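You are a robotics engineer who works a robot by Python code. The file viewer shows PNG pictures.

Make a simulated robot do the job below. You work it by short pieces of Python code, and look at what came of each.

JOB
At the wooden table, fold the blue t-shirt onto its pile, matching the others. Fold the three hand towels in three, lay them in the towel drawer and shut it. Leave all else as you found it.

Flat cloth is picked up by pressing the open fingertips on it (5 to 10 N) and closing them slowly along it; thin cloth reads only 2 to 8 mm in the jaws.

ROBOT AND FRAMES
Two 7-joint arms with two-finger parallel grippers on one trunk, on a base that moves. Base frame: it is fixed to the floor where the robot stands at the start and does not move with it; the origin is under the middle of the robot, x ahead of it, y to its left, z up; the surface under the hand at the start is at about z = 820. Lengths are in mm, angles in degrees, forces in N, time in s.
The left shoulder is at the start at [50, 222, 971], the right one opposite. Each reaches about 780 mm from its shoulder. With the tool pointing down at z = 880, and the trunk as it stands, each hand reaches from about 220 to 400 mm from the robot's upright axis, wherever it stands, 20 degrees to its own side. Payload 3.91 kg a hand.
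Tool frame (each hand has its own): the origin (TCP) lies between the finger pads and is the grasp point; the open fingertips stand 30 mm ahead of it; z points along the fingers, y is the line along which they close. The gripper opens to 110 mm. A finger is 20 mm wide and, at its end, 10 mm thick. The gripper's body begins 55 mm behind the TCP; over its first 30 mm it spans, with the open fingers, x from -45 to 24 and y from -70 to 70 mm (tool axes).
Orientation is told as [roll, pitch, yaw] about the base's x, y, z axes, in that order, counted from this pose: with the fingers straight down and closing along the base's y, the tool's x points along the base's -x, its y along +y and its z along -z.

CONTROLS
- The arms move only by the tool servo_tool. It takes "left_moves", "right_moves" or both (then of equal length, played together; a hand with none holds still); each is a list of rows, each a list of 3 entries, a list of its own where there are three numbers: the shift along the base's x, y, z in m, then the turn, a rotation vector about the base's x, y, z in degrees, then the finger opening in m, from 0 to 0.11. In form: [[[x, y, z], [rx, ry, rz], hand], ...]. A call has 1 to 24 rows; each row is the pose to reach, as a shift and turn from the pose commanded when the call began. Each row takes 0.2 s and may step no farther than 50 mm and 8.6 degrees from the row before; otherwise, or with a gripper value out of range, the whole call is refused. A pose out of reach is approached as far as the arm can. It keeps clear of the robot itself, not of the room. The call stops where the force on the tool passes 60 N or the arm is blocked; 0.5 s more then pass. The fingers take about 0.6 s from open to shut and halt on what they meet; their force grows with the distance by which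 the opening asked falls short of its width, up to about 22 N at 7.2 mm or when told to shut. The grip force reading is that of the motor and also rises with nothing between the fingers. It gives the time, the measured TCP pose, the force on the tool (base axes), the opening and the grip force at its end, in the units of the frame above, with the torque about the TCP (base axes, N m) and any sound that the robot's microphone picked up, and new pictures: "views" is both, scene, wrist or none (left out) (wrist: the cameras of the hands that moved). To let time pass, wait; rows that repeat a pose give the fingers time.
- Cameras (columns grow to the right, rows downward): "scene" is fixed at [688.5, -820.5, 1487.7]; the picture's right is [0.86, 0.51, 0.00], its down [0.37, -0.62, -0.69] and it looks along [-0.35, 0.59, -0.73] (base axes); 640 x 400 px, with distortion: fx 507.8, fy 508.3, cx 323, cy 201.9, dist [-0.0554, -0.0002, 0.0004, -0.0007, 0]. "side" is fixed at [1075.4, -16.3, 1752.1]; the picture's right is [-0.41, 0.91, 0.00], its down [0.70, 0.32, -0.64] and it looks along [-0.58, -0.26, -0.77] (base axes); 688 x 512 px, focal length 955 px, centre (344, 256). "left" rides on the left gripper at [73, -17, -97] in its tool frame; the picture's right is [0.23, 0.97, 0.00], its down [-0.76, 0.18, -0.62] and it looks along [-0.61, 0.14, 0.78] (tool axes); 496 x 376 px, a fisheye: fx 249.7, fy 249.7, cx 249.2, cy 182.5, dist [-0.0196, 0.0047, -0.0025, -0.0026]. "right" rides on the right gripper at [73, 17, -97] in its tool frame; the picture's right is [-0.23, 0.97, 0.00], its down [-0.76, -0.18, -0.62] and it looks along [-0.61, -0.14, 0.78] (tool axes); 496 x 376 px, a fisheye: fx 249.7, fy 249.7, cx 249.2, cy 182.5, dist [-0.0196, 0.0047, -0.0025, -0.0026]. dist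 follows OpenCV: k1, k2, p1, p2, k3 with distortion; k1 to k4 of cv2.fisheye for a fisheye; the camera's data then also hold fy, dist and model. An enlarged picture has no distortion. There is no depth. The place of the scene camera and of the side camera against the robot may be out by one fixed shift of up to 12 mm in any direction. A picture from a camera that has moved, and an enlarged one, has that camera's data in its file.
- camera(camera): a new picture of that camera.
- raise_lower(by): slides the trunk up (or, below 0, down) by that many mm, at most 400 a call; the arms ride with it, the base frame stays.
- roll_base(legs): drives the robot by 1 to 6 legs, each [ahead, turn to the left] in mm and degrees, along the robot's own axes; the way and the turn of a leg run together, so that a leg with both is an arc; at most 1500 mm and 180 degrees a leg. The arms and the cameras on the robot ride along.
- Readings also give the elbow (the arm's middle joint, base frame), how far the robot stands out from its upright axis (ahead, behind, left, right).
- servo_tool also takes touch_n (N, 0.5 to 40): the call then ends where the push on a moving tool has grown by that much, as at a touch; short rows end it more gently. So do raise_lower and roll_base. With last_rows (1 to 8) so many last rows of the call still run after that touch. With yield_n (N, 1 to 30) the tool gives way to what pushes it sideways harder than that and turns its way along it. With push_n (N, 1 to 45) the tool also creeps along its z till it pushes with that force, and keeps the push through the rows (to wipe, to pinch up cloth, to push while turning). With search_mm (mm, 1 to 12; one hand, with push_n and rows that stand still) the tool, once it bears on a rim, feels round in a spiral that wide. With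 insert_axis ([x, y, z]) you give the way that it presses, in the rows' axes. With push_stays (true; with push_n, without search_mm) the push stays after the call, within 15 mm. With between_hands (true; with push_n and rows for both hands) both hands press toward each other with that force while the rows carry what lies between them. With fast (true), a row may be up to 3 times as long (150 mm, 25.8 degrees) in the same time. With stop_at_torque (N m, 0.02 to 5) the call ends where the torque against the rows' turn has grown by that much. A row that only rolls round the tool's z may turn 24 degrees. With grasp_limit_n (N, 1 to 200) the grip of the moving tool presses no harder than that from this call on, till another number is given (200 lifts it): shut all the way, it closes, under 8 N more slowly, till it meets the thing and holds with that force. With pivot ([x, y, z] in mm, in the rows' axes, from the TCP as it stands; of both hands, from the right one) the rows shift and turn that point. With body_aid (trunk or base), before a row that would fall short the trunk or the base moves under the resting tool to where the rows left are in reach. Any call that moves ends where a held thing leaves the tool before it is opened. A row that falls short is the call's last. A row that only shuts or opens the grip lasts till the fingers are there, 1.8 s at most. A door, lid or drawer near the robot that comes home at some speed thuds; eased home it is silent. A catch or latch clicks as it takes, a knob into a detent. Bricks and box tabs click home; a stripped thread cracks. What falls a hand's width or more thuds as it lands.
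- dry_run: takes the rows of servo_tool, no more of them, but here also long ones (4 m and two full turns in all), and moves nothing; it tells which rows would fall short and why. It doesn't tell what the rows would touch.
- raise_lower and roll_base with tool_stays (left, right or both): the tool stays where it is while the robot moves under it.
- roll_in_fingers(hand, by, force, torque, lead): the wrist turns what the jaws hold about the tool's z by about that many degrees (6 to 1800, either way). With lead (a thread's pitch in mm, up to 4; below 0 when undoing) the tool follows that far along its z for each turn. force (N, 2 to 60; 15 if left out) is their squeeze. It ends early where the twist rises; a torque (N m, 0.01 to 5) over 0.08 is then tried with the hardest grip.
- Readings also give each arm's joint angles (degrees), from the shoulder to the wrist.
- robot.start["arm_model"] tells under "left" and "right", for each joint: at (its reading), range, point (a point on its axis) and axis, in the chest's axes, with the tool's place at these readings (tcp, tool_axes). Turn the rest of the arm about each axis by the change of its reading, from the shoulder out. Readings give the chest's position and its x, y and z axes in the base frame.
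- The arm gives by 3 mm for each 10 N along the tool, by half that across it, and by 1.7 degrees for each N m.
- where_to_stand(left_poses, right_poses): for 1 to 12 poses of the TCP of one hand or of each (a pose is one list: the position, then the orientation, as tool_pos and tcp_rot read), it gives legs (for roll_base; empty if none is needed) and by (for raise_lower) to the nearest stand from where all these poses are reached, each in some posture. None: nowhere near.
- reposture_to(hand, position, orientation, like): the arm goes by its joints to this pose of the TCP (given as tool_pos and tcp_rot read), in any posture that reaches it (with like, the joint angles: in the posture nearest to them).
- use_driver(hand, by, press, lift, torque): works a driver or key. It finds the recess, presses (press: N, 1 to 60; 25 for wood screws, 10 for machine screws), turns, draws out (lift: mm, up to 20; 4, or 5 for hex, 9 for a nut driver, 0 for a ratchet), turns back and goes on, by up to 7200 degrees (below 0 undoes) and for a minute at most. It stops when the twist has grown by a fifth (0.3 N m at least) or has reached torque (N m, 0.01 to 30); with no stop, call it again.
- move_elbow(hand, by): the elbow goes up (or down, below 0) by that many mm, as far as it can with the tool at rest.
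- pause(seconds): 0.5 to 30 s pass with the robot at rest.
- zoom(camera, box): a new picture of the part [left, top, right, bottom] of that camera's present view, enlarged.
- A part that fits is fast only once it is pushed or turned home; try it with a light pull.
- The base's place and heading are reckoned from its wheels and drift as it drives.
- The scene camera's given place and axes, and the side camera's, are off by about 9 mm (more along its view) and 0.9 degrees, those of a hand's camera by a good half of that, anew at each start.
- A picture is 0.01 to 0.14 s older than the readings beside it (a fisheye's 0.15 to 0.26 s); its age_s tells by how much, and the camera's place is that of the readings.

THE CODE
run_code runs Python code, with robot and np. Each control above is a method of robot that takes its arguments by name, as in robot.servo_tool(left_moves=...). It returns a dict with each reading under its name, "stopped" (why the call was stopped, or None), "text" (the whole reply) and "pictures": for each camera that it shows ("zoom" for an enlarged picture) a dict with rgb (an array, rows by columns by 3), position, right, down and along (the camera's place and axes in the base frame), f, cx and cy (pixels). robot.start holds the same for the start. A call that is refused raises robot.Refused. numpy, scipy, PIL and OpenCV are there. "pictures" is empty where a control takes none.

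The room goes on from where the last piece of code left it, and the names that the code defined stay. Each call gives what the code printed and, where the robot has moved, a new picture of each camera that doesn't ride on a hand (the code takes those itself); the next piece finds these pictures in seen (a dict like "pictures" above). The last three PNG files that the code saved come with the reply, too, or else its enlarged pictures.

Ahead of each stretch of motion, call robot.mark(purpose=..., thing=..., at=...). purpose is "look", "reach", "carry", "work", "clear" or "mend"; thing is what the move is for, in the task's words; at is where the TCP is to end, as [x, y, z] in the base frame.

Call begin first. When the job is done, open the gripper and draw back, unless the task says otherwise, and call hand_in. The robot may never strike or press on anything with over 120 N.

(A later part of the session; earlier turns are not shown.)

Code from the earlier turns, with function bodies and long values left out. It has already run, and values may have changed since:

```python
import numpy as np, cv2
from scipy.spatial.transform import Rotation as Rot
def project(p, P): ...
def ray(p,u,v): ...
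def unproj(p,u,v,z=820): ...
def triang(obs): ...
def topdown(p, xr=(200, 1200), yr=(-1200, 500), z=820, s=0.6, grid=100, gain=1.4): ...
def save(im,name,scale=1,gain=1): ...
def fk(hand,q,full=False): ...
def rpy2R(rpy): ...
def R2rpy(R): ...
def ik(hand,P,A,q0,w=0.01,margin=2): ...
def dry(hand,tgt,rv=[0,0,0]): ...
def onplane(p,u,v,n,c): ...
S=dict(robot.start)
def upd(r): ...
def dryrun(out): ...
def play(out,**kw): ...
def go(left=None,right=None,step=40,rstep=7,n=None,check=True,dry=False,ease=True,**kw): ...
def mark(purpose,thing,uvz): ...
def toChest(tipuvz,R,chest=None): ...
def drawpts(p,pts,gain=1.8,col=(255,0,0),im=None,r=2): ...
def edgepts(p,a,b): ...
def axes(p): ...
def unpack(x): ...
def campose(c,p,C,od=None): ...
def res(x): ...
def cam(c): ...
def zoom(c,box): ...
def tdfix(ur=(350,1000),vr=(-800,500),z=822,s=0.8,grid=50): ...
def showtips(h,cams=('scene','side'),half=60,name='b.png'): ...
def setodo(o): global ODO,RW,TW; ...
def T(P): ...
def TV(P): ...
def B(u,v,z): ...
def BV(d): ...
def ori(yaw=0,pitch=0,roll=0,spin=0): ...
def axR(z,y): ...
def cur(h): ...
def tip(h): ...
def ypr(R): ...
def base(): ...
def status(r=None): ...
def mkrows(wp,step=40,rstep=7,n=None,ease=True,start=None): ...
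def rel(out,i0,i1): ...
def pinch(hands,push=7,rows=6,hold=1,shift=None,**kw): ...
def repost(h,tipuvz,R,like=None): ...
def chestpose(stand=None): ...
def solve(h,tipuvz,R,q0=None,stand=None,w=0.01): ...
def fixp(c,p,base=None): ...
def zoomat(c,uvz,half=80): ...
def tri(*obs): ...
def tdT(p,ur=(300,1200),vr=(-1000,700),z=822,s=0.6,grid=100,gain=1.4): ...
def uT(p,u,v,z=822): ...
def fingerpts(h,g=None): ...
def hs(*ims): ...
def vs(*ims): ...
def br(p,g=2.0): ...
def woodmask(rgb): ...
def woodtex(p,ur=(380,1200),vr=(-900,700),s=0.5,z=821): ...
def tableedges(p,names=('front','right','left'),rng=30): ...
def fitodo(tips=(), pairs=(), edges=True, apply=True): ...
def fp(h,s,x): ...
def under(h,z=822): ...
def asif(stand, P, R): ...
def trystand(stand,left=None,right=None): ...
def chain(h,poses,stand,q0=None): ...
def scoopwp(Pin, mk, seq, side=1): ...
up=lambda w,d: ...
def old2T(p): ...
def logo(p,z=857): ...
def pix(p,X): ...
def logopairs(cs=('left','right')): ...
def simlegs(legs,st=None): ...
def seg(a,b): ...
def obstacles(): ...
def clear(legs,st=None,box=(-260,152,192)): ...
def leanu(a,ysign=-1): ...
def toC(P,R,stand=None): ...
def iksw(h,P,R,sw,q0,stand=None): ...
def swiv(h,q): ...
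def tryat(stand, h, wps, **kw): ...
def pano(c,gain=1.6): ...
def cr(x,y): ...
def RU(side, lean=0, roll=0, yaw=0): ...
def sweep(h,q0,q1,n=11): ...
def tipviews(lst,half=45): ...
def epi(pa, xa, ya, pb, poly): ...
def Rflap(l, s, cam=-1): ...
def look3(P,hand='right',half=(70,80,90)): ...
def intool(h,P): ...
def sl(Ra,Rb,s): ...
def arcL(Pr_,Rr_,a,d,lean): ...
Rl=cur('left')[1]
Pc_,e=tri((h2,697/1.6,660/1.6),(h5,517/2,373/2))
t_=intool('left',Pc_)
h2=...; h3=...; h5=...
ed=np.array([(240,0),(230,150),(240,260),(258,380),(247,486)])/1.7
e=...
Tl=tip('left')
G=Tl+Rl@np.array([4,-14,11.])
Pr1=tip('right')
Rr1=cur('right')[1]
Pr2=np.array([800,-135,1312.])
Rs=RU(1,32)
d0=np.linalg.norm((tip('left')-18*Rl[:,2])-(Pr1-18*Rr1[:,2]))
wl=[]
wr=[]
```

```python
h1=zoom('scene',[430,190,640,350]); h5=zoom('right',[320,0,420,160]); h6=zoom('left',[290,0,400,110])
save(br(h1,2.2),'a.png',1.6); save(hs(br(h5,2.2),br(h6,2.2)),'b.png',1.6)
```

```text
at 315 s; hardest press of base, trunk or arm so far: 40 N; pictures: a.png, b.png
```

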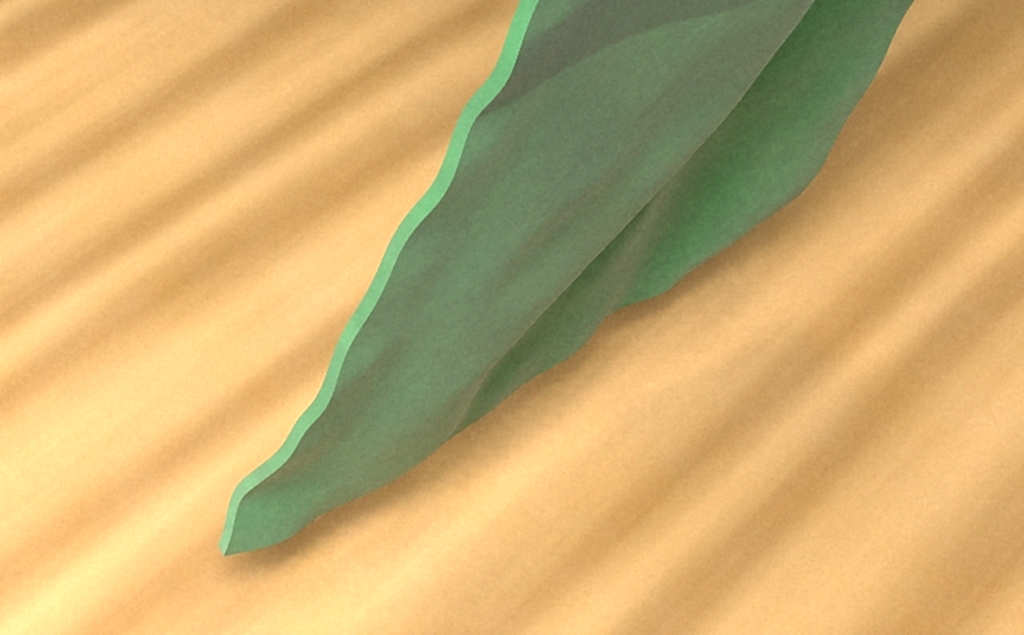

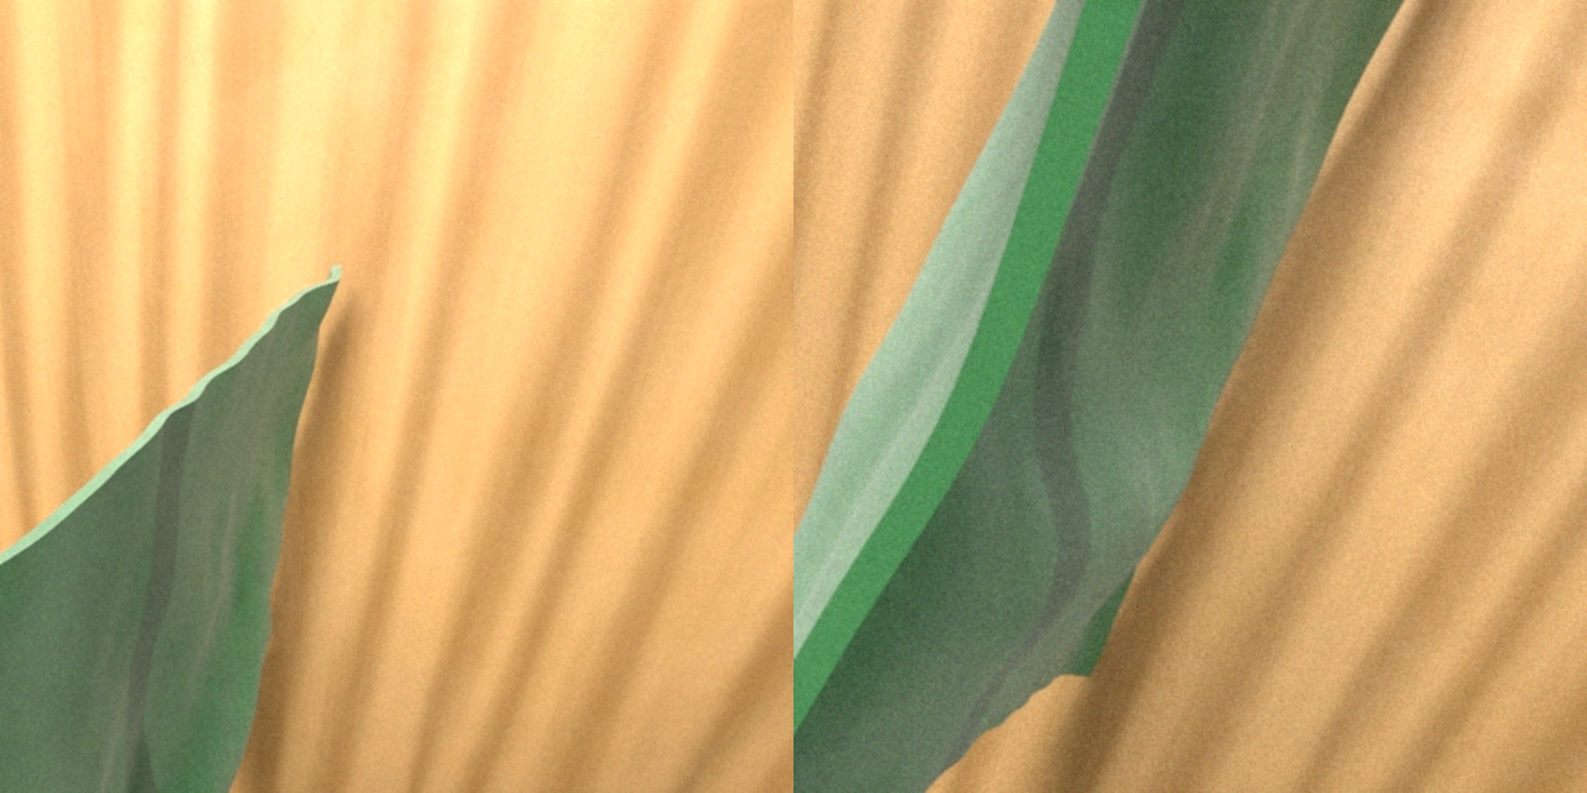

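```python
print(tri((h1,224/1.6,554/1.6),(h5,337/1.6,268/1.6)))
print(tri((h1,822/1.6,170/1.6),(h6,1092/1.6-496,677/1.6)))
print(tri((h1,484/1.6,108/1.6),(h5,172/1.6,408/1.6)))
```

```text
(array([ 780.7, -157.5,  856.1]), array([0.7, 0.7]))
(array([813.4, 129. , 892.3]), array([11., 11.]))
(array([ 799.5, -149.6, 1102.9]), array([0.4, 0.4]))
at 315 s; hardest press of base, trunk or arm so far: 40 N; pictures: none, as the robot has not moved
```

```python
def two(seq,vl,vr,yl=-8,yr=0,g=0,sl_=1,sr_=1,dul=0):
    L=[];R_=[]
    for w in seq:
        u,z,lean=w[:3]; gg=w[3] if len(w)>3 else g
        L.append(((u+dul,vl,z),RU(sl_,lean,0,yl),gg)); R_.append(((u,vr,z),RU(sr_,lean,0,yr),gg))
    return dict(left=L,right=R_)
lay=[(850,1305,36),(858,1280,34),(790,1240,28),(715,1200,18),(608,1120,2),(565,1040,-10),(560,992,-12)]
fold=[(577,955,-16),(612,925,-24),(643,882,-32),(657,842,-36)]
for yl in (-8,-16):
    go(**two(lay+fold,117,-137,yl),dry=True,step=30)
```

```text
25 rows: every row is in reach
25 rows: every row is in reach
at 315 s; hardest press of base, trunk or arm so far: 40 N; pictures: scene, side
```

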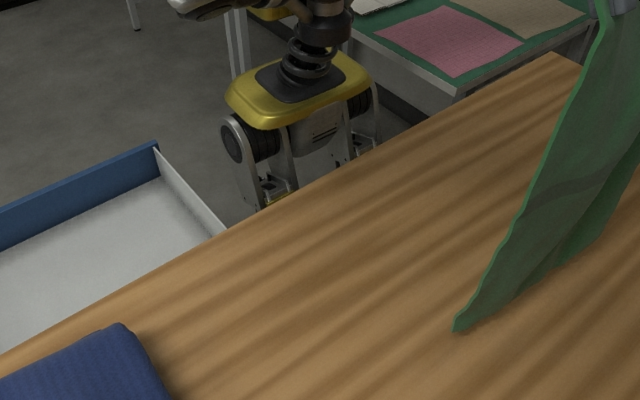

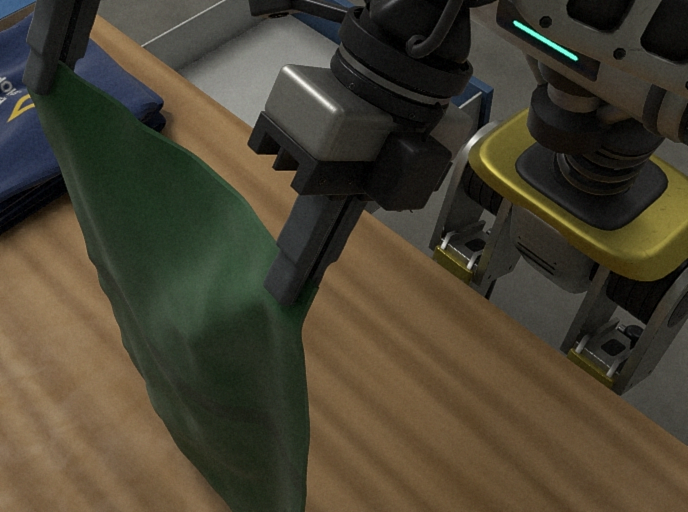

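```python
mark('work','green hand towel',(560,-10,992))
go(**two([(868,1300,36)],117,-137,-7),n=6,ease=False)
go(**two([(858,1280,34)]+lay[2:],117,-137,-8),step=28); status()
im=tdfix((450,950),(-300,300),823,1.6,50); save(im,'a.png')
```

```text
left tip [560.1 116.7 992.2] ypr [82.1 -0.3 11.8] F [ 0.8 -0.8 -1.1] open 2.7 gf 21.7 q [ 114   38 -114  126  112  -76  163] elb [ 557.  382. 1290.]
right tip [ 559.  -137.3  991.5] ypr [89.7  0.1 12. ] F [-1.1  0.3  1.5] open 4.3 gf 4.3 q [ 102   42 -102  125  108  -84  -10] elb [ 539. -416. 1245.]
t 321.7 base [270.1  -0.9  -1.4] chest z 1199.0
at 322 s; hardest press of base, trunk or arm so far: 40 N; pictures: scene, side, a.png
```

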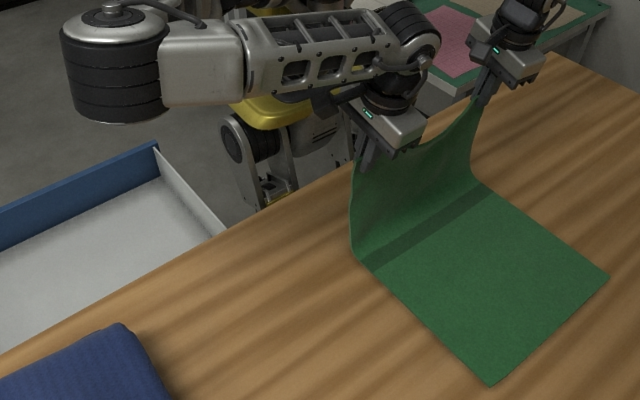

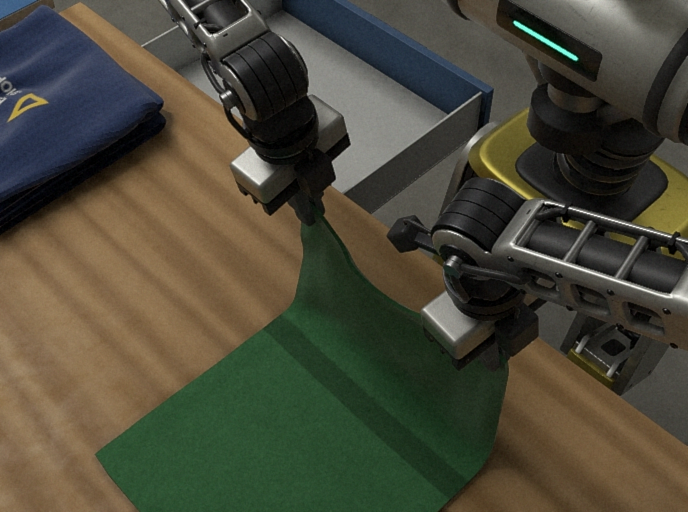

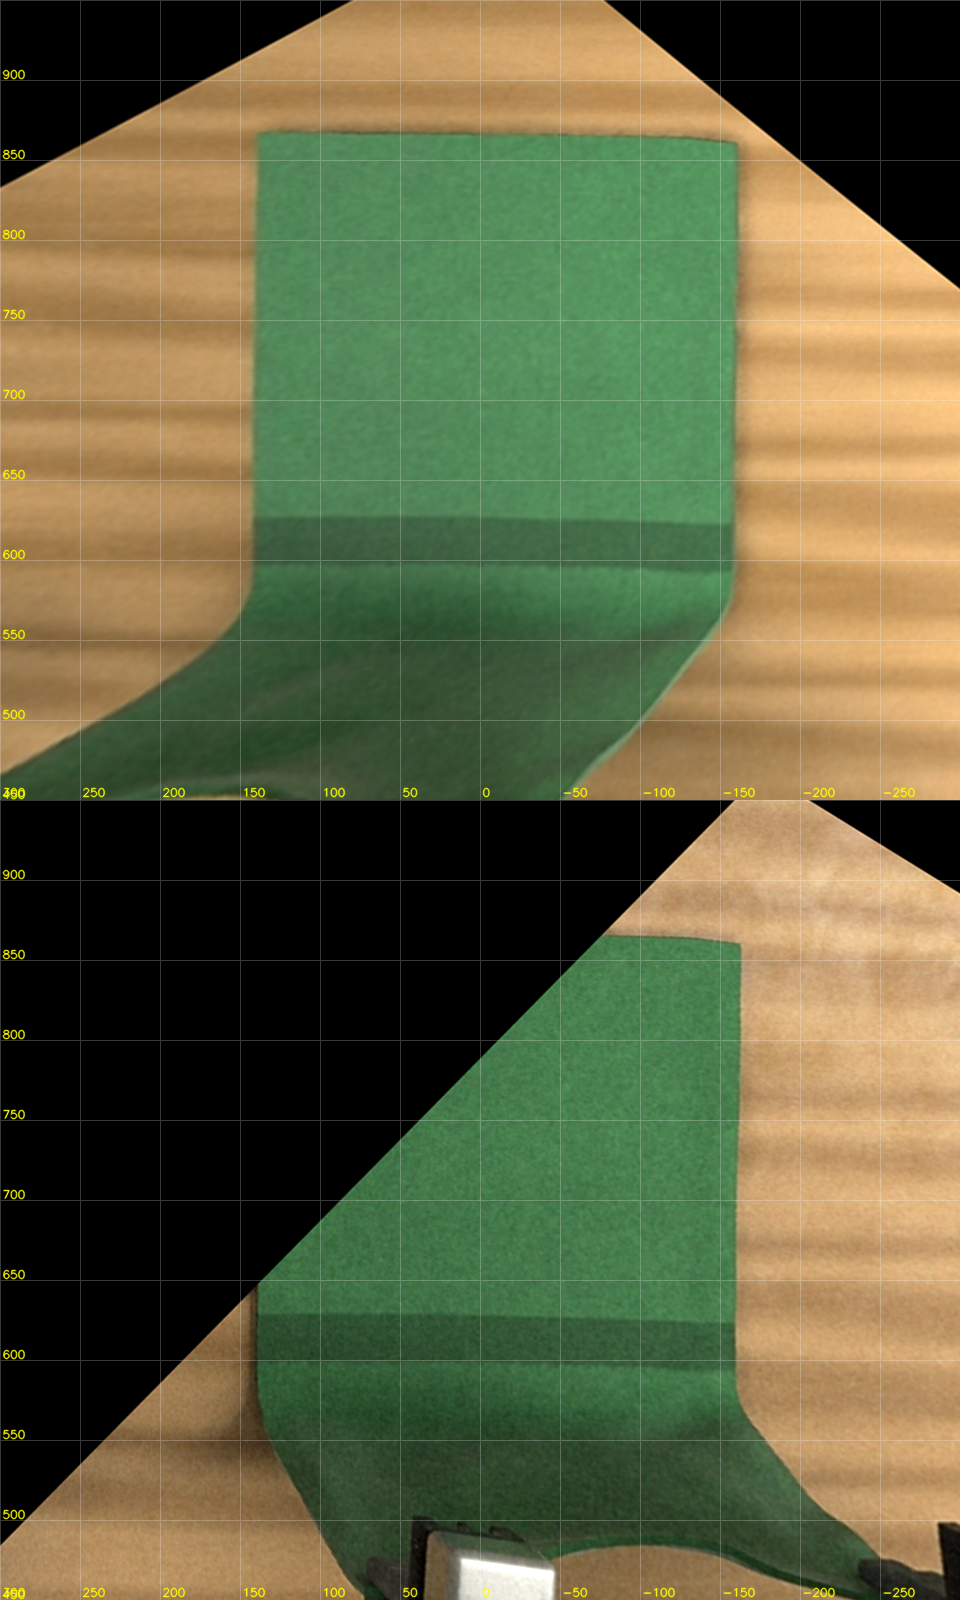

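```python
fold=[(577,957,-16),(615,927,-24),(648,884,-32),(664,843,-36)]
mark('work','green hand towel',(667,-10,843))
go(**two(fold,122,-142,-4,dul=6),step=22); status()
im=tdfix((450,900),(-250,250),828,1.7,50); save(im,'a.png')
save(hs(br(cam('right'),1.8),br(cam('left'),1.8)),'b.png',1.6)
```

```text
left tip [669.5 122.1 842.7] ypr [86.3  0.5 36.2] F [-1.4 -0.2 -0.8] open 2.7 gf 22.0 q [  84   18 -118   64  122  -89  126] elb [ 612.  286. 1159.]
right tip [ 663.9 -142.1  843.5] ypr [90.1 -0.1 36. ] F [-1.1  0.4  0.2] open 4.3 gf 3.4 q [  79   20 -107   64  114  -94  -50] elb [ 591. -314. 1137.]
t 324.4 base [270.1  -0.9  -1.4] chest z 1199.0
at 324 s; hardest press of base, trunk or arm so far: 40 N; pictures: scene, side, a.png, b.png
```

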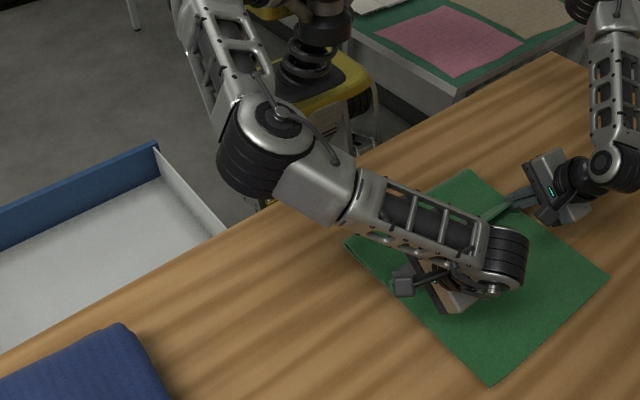

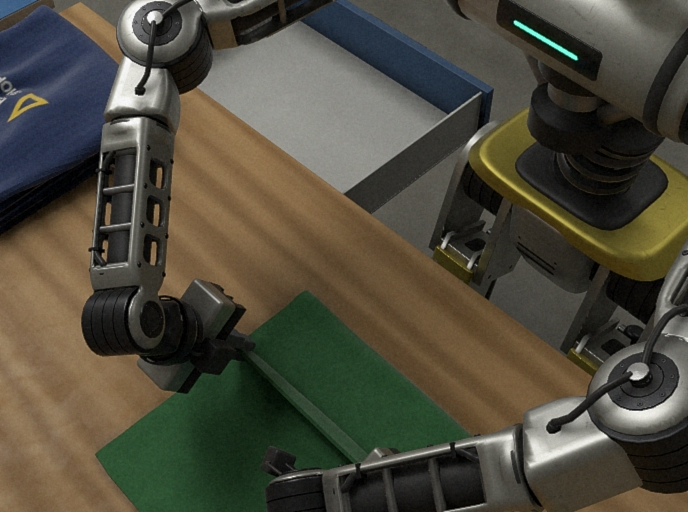

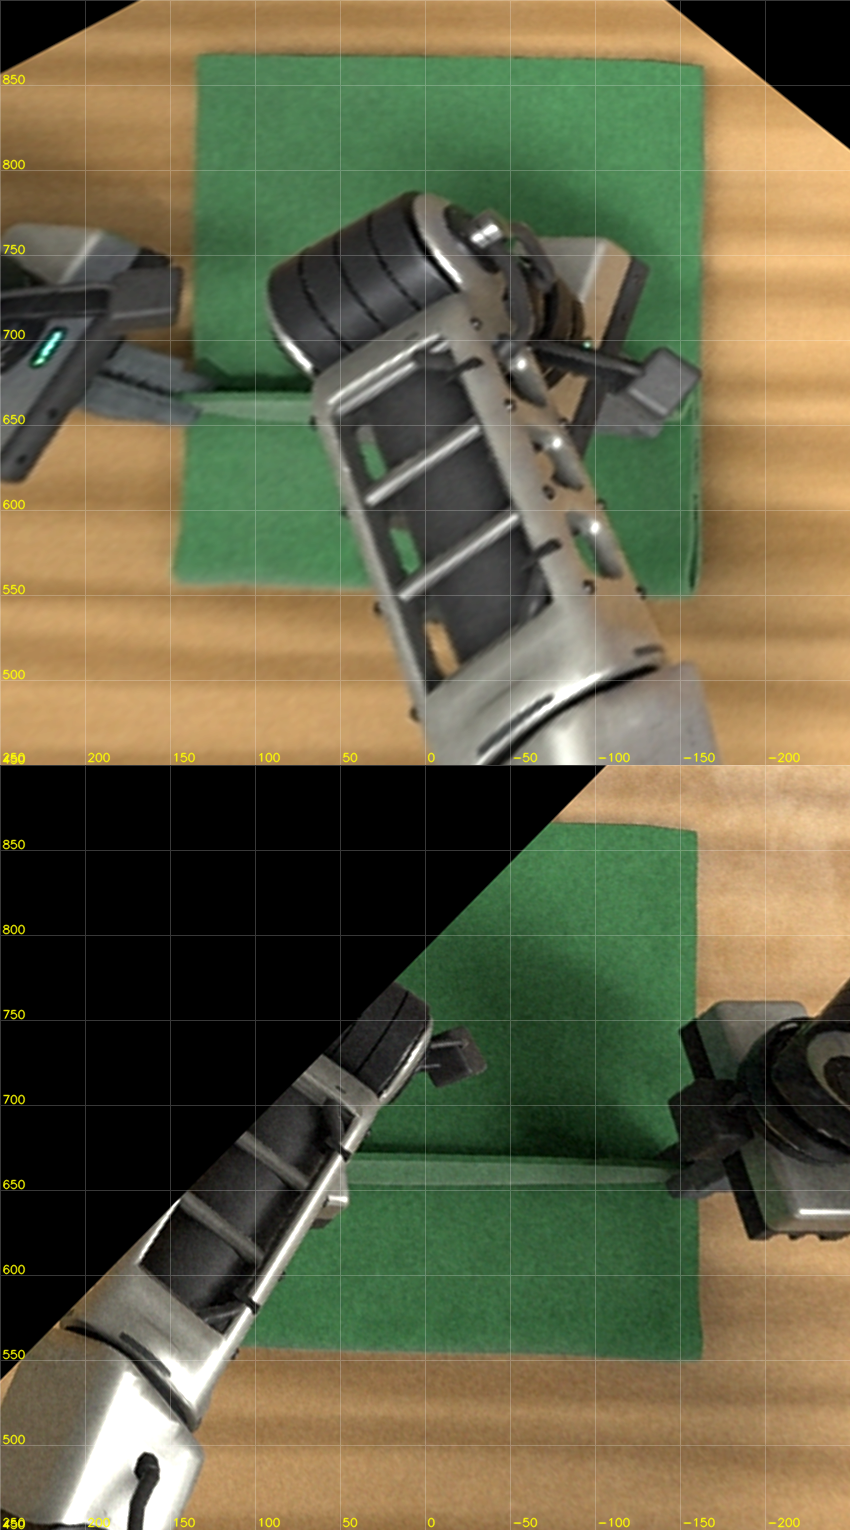

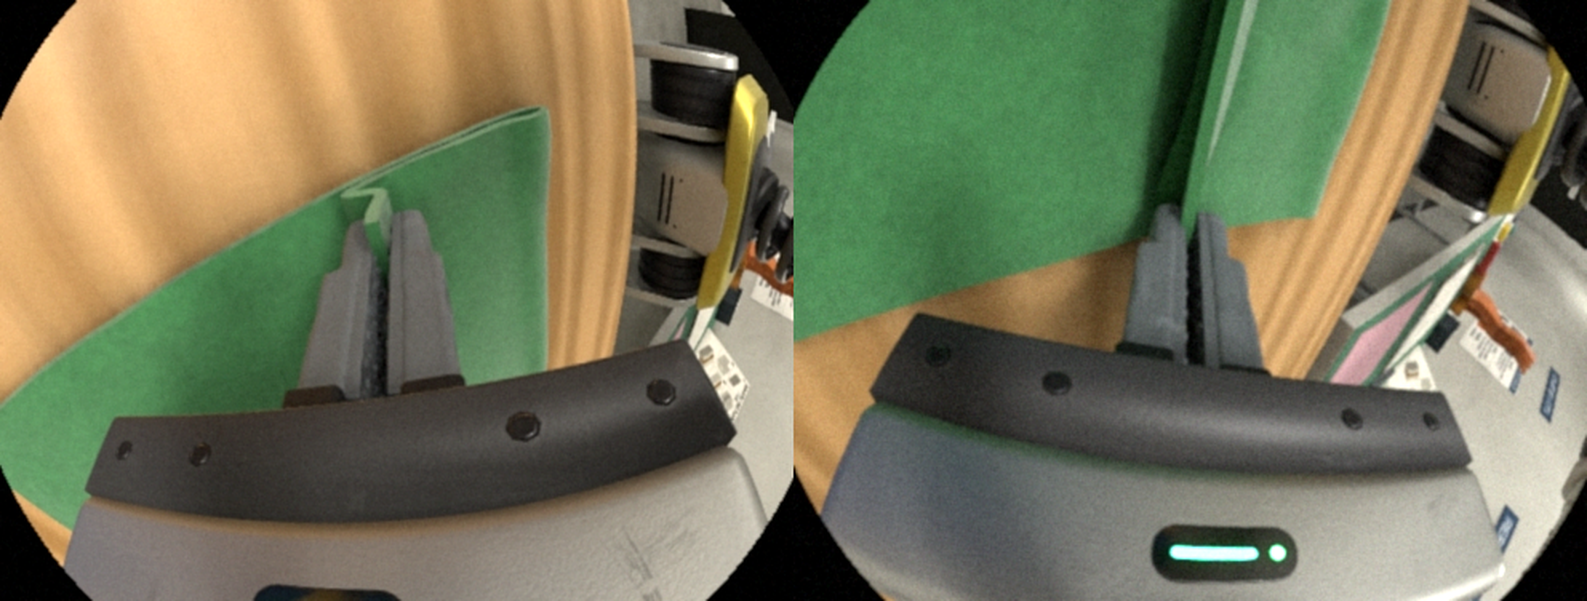

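```python
back=[(640,895,-30),(580,965,-20),(537,975,-16),(526,960,-16)]
fold=[(560,946,-18),(610,912,-26),(648,872,-32),(665,840,-36)]
kw=two(back+fold,122,-142,-8,dul=6)
go(**kw,dry=True,step=24)
```

```text
18 rows: every row is in reach
at 324 s; hardest press of base, trunk or arm so far: 40 N; pictures: scene, side
```

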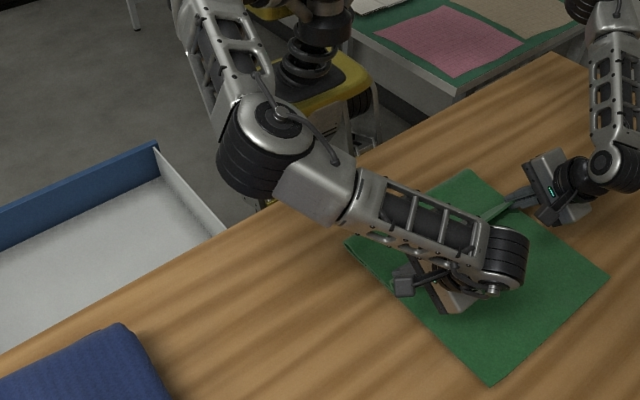

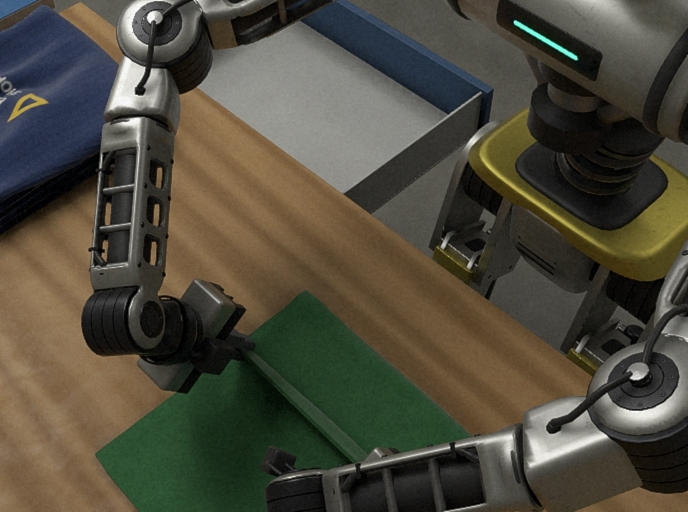

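```python
back=[(648,905,-30),(600,975,-22),(550,990,-16),(524,976,-16),(524,960,-16)]
mark('mend','green hand towel',(667,-10,840))
go(**two(back,122,-142,-8,dul=6),step=26)
go(**two(fold,122,-142,-5,dul=6),step=22); status()
im=tdfix((450,900),(-250,250),828,1.7,50); save(im,'a.png')
save(hs(br(cam('right'),1.8),br(cam('left'),1.8)),'b.png',1.6)
```

```text
left tip [671.2 121.2 840.8] ypr [85.1  0.1 35.7] F [-0.9  0.4 -2.5] open 2.7 gf 22.1 q [  83   17 -117   63  121  -89  126] elb [ 612.  282. 1156.]
right tip [ 665.3 -141.9  839.6] ypr [90.1  0.  36. ] F [-0.6 -0.6  1.6] open 4.3 gf 4.8 q [  78   19 -107   63  113  -94  -50] elb [ 591. -311. 1134.]
t 330.4 base [270.1  -0.9  -1.4] chest z 1199.4
at 330 s; hardest press of base, trunk or arm so far: 40 N; pictures: scene, side, a.png, b.png
```

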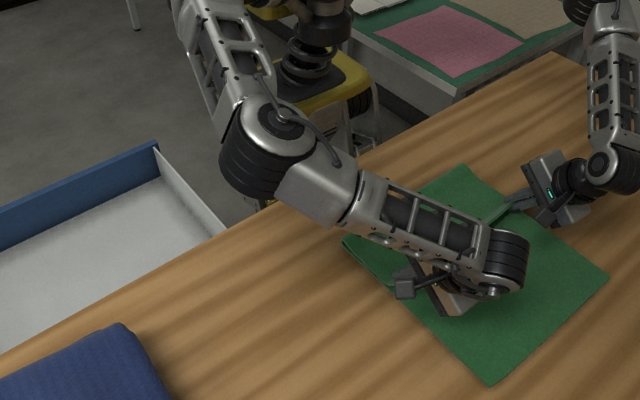

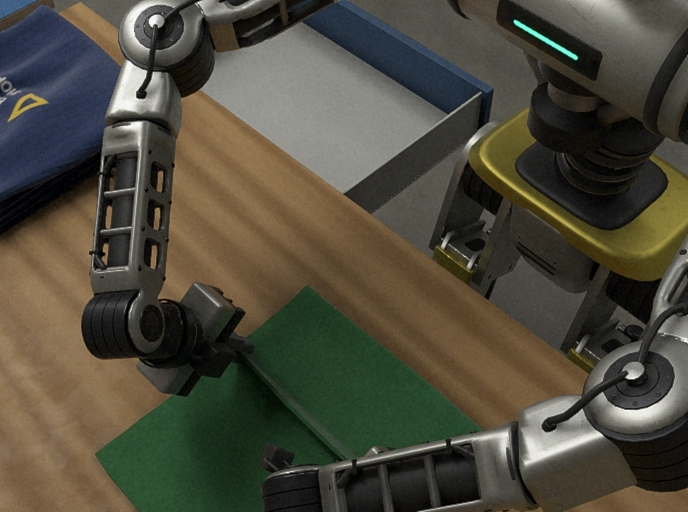

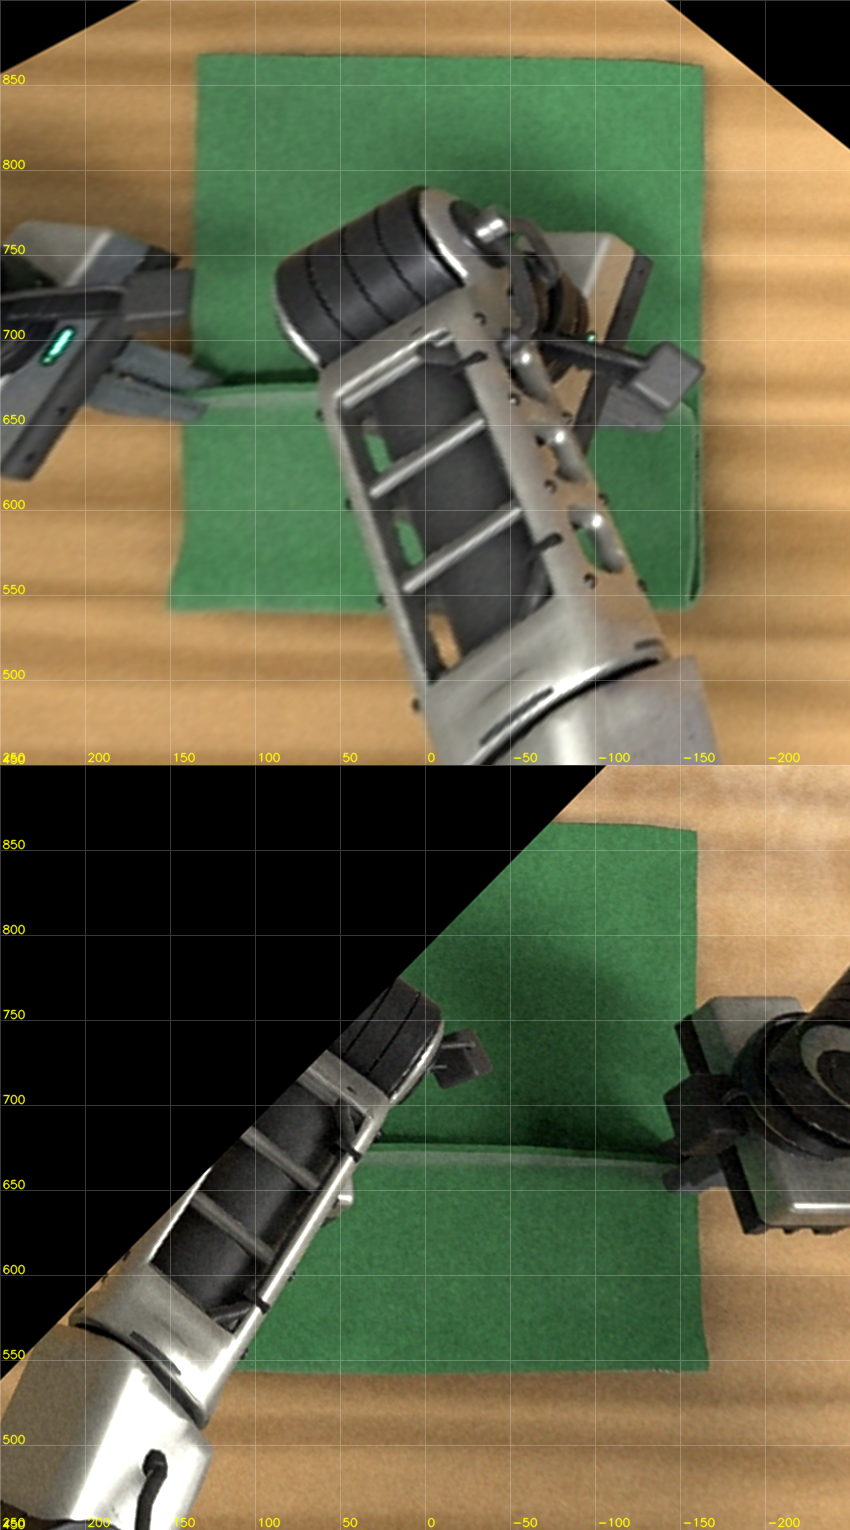

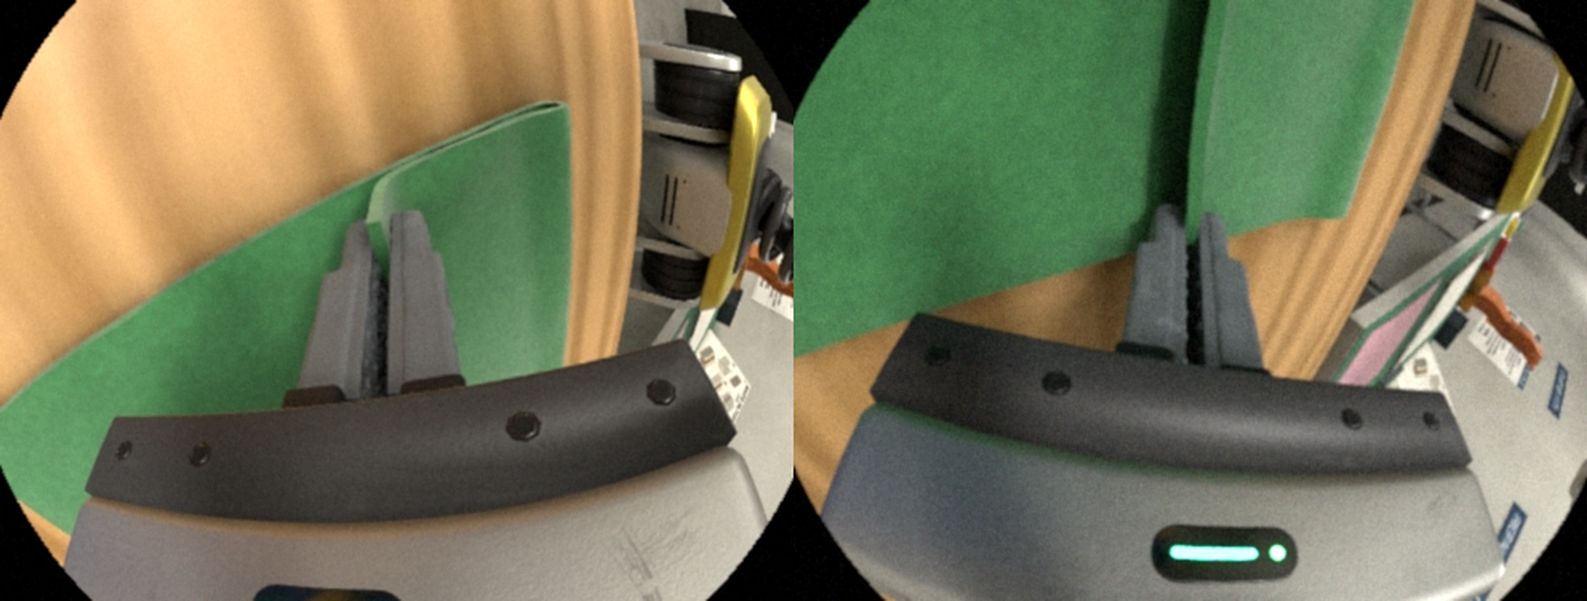

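```python
rel_=[(667,838,-36,15),(690,858,-34,17),(770,900,-18,30),(843,862,-5,40)]
kw=two(rel_+[(849,822,-5,40)],119,-143,-3,dul=5)
go(**kw,dry=True,step=30)
print(np.round(solve('left',*kw['left'][-1][:2])[0]),np.round(solve('right',*kw['right'][-1][:2])[0]))
```

```text
10 rows: every row is in reach
[  80.    2. -118.   25.  114.  -74.  109.] [  78.    1. -109.   22.  105.  -76.  -71.]
at 330 s; hardest press of base, trunk or arm so far: 40 N; pictures: scene, side
```

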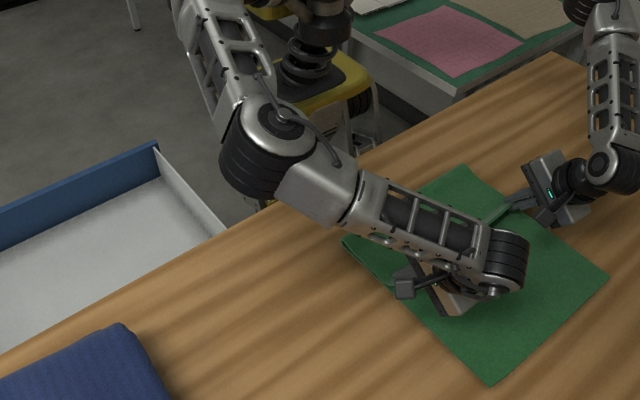

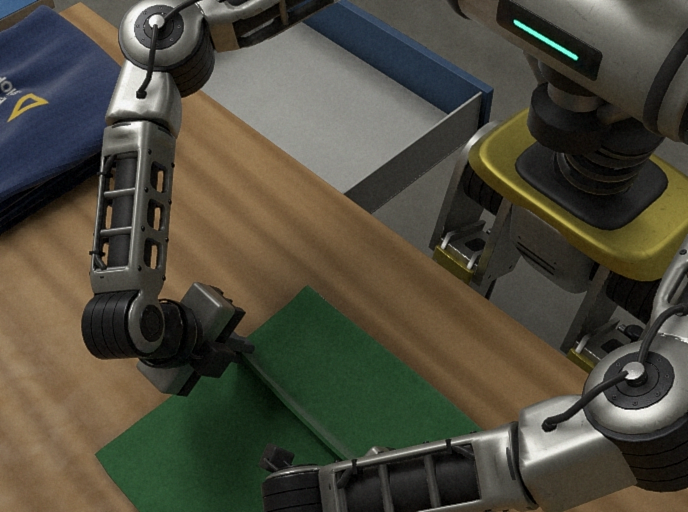

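```python
mark('clear','green hand towel',(843,-12,862))
go(**two([(666,838,-36,15)],121,-142,-5,dul=6),n=2)
mark('reach','green hand towel far corners',(849,-12,822))
go(**two([(692,856,-34,17),(770,892,-18,30),(845,860,-5,40)],119,-143,-3,dul=5),step=30); status()
im=tdfix((480,920),(-250,250),826,1.7,50); save(im,'a.png')
hl=zoomat('left',(860,125,823),70); hr=zoomat('right',(860,-150,823),70)
save(hs(drawpts(hl,under('left'),1.8),drawpts(hr,under('right'),1.8)),'b.png',1.6)
```

```text
left tip [849.7 119.  860.2] ypr [86.7 -0.1  5. ] F [-1.  -0.2  0.6] open 38.6 gf 0.0 q [  86    8 -116   38  112  -75  115] elb [ 620.  233. 1169.]
right tip [ 844.1 -142.9  859.7] ypr [90.  -0.2  4.7] F [-1.  -1.   1.3] open 41.0 gf 0.1 q [  82    8 -104   37  100  -79  -63] elb [ 606. -255. 1154.]
t 333.2 base [270.1  -0.9  -1.4] chest z 1199.3
at 333 s; hardest press of base, trunk or arm so far: 40 N; pictures: scene, side, a.png, b.png
```

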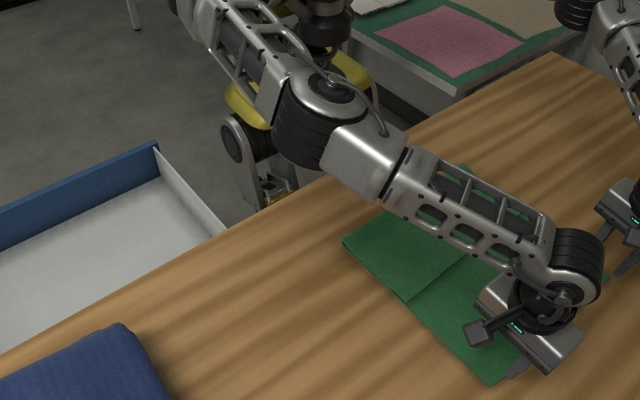

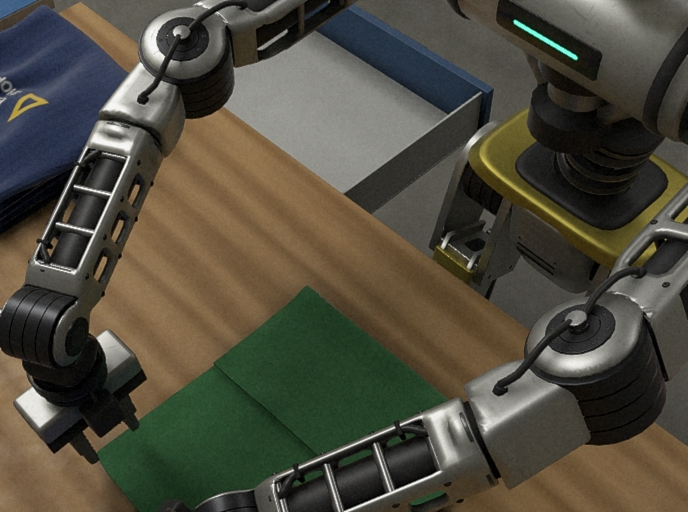

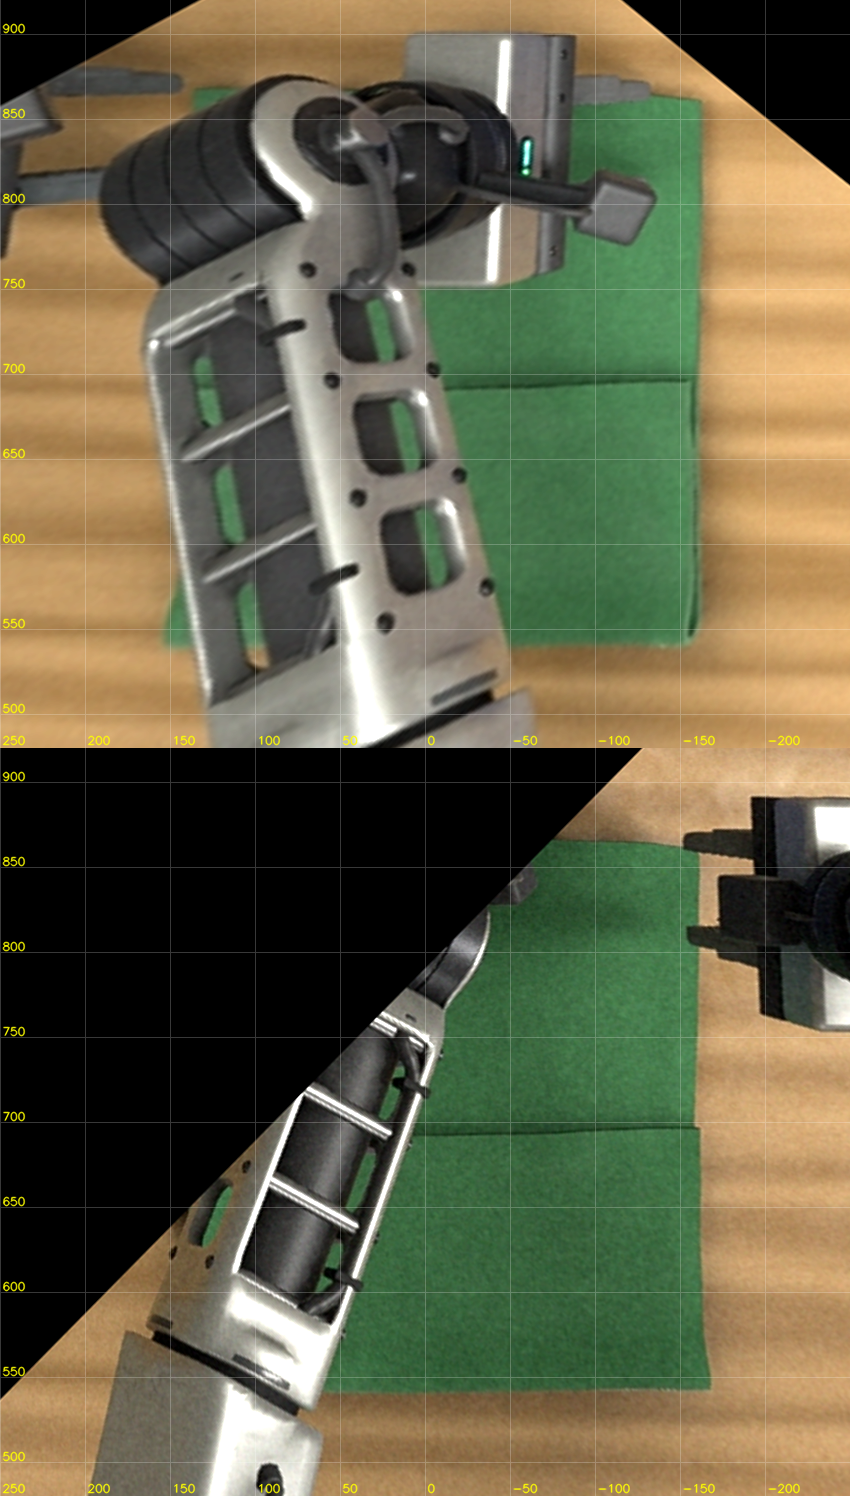

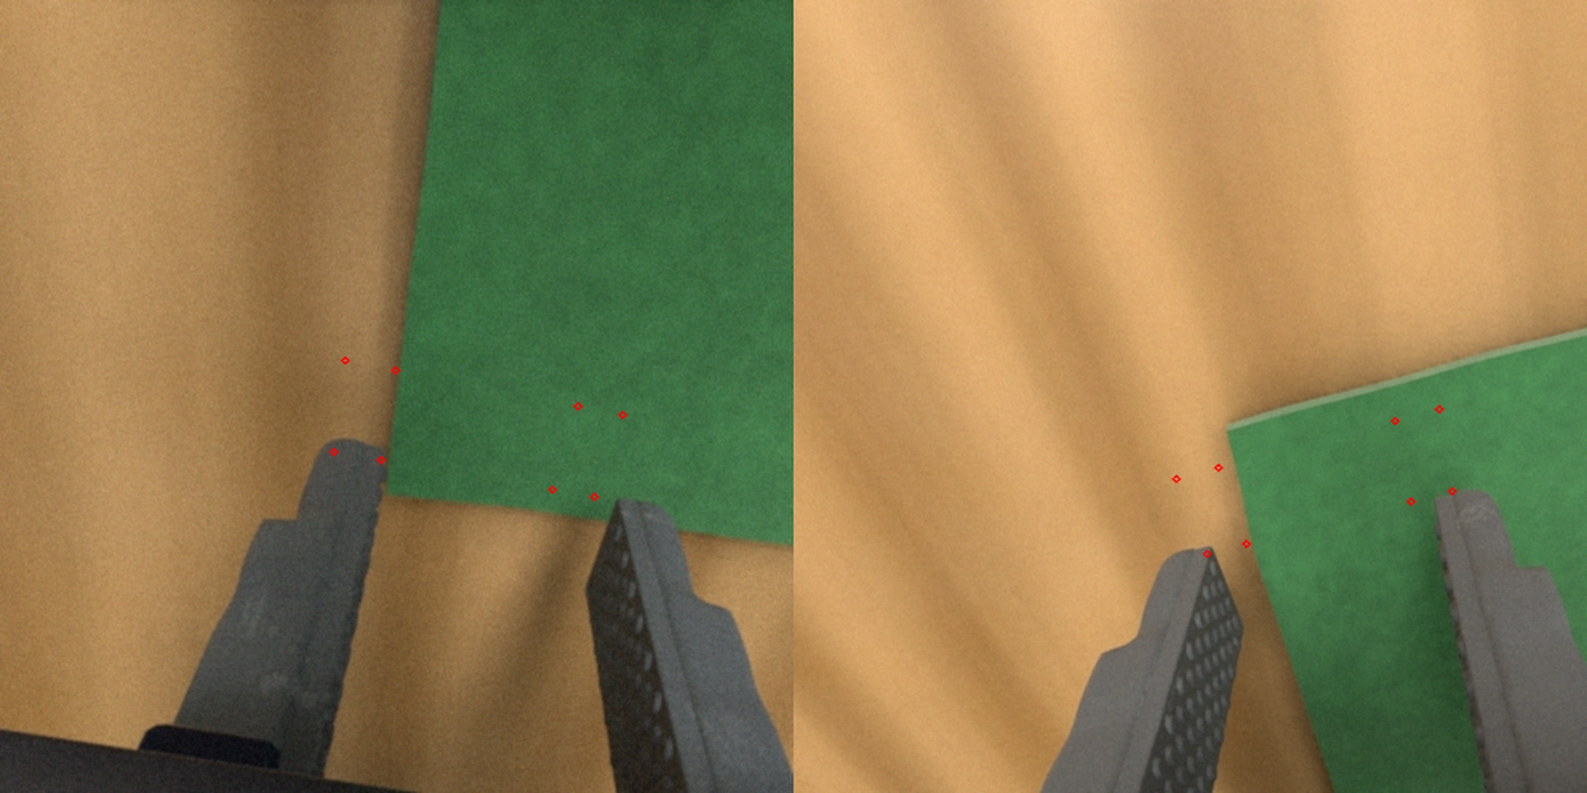

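```python
go(**two([(849.5,822,-4.6,40)],119,-143,-2,dul=5.5),n=3); status()
mark('work','green hand towel far corners',(832,-12,823))
pinch(['left','right'],push=6,rows=6,hold=1,shift={'left':(-18,0,1),'right':(-18,0,1)}); status()
hl=zoomat('left',tip('left'),60); hr=zoomat('right',tip('right'),60)
save(hs(br(hl,2),br(hr,2)),'b.png',1.6)
```

```text
left tip [855.  119.4 822.9] ypr [88.2  0.3  4.7] F [-1.5 -0.1  1.8] open 38.6 gf 0.1 q [  79    3 -115   26  111  -74  110] elb [ 615.  208. 1136.]
right tip [ 849.2 -142.7  822.8] ypr [90.  -0.2  4.8] F [-2.1 -0.   3.1] open 41.0 gf 0.0 q [  77    1 -103   23   99  -77  -70] elb [ 602. -220. 1126.]
t 334.5 base [270.1  -0.9  -1.4] chest z 1199.3
left tip [838.2 118.9 823.2] ypr [88.1  0.   4.4] F [1.2 0.7 5. ] open 7.0 gf 2.2 q [  82    9 -116   40  109  -71  118] elb [ 618.  240. 1151.]
right tip [ 832.3 -142.9  823.1] ypr [90.1  0.1  4.5] F [ 0.3 -0.3  6. ] open 7.0 gf 4.2 q [  78    9 -104   39   97  -75  -61] elb [ 602. -259. 1134.]
t 336.4 base [270.1  -0.9  -1.4] chest z 1199.3
at 336 s; hardest press of base, trunk or arm so far: 40 N; pictures: scene, side, b.png
```

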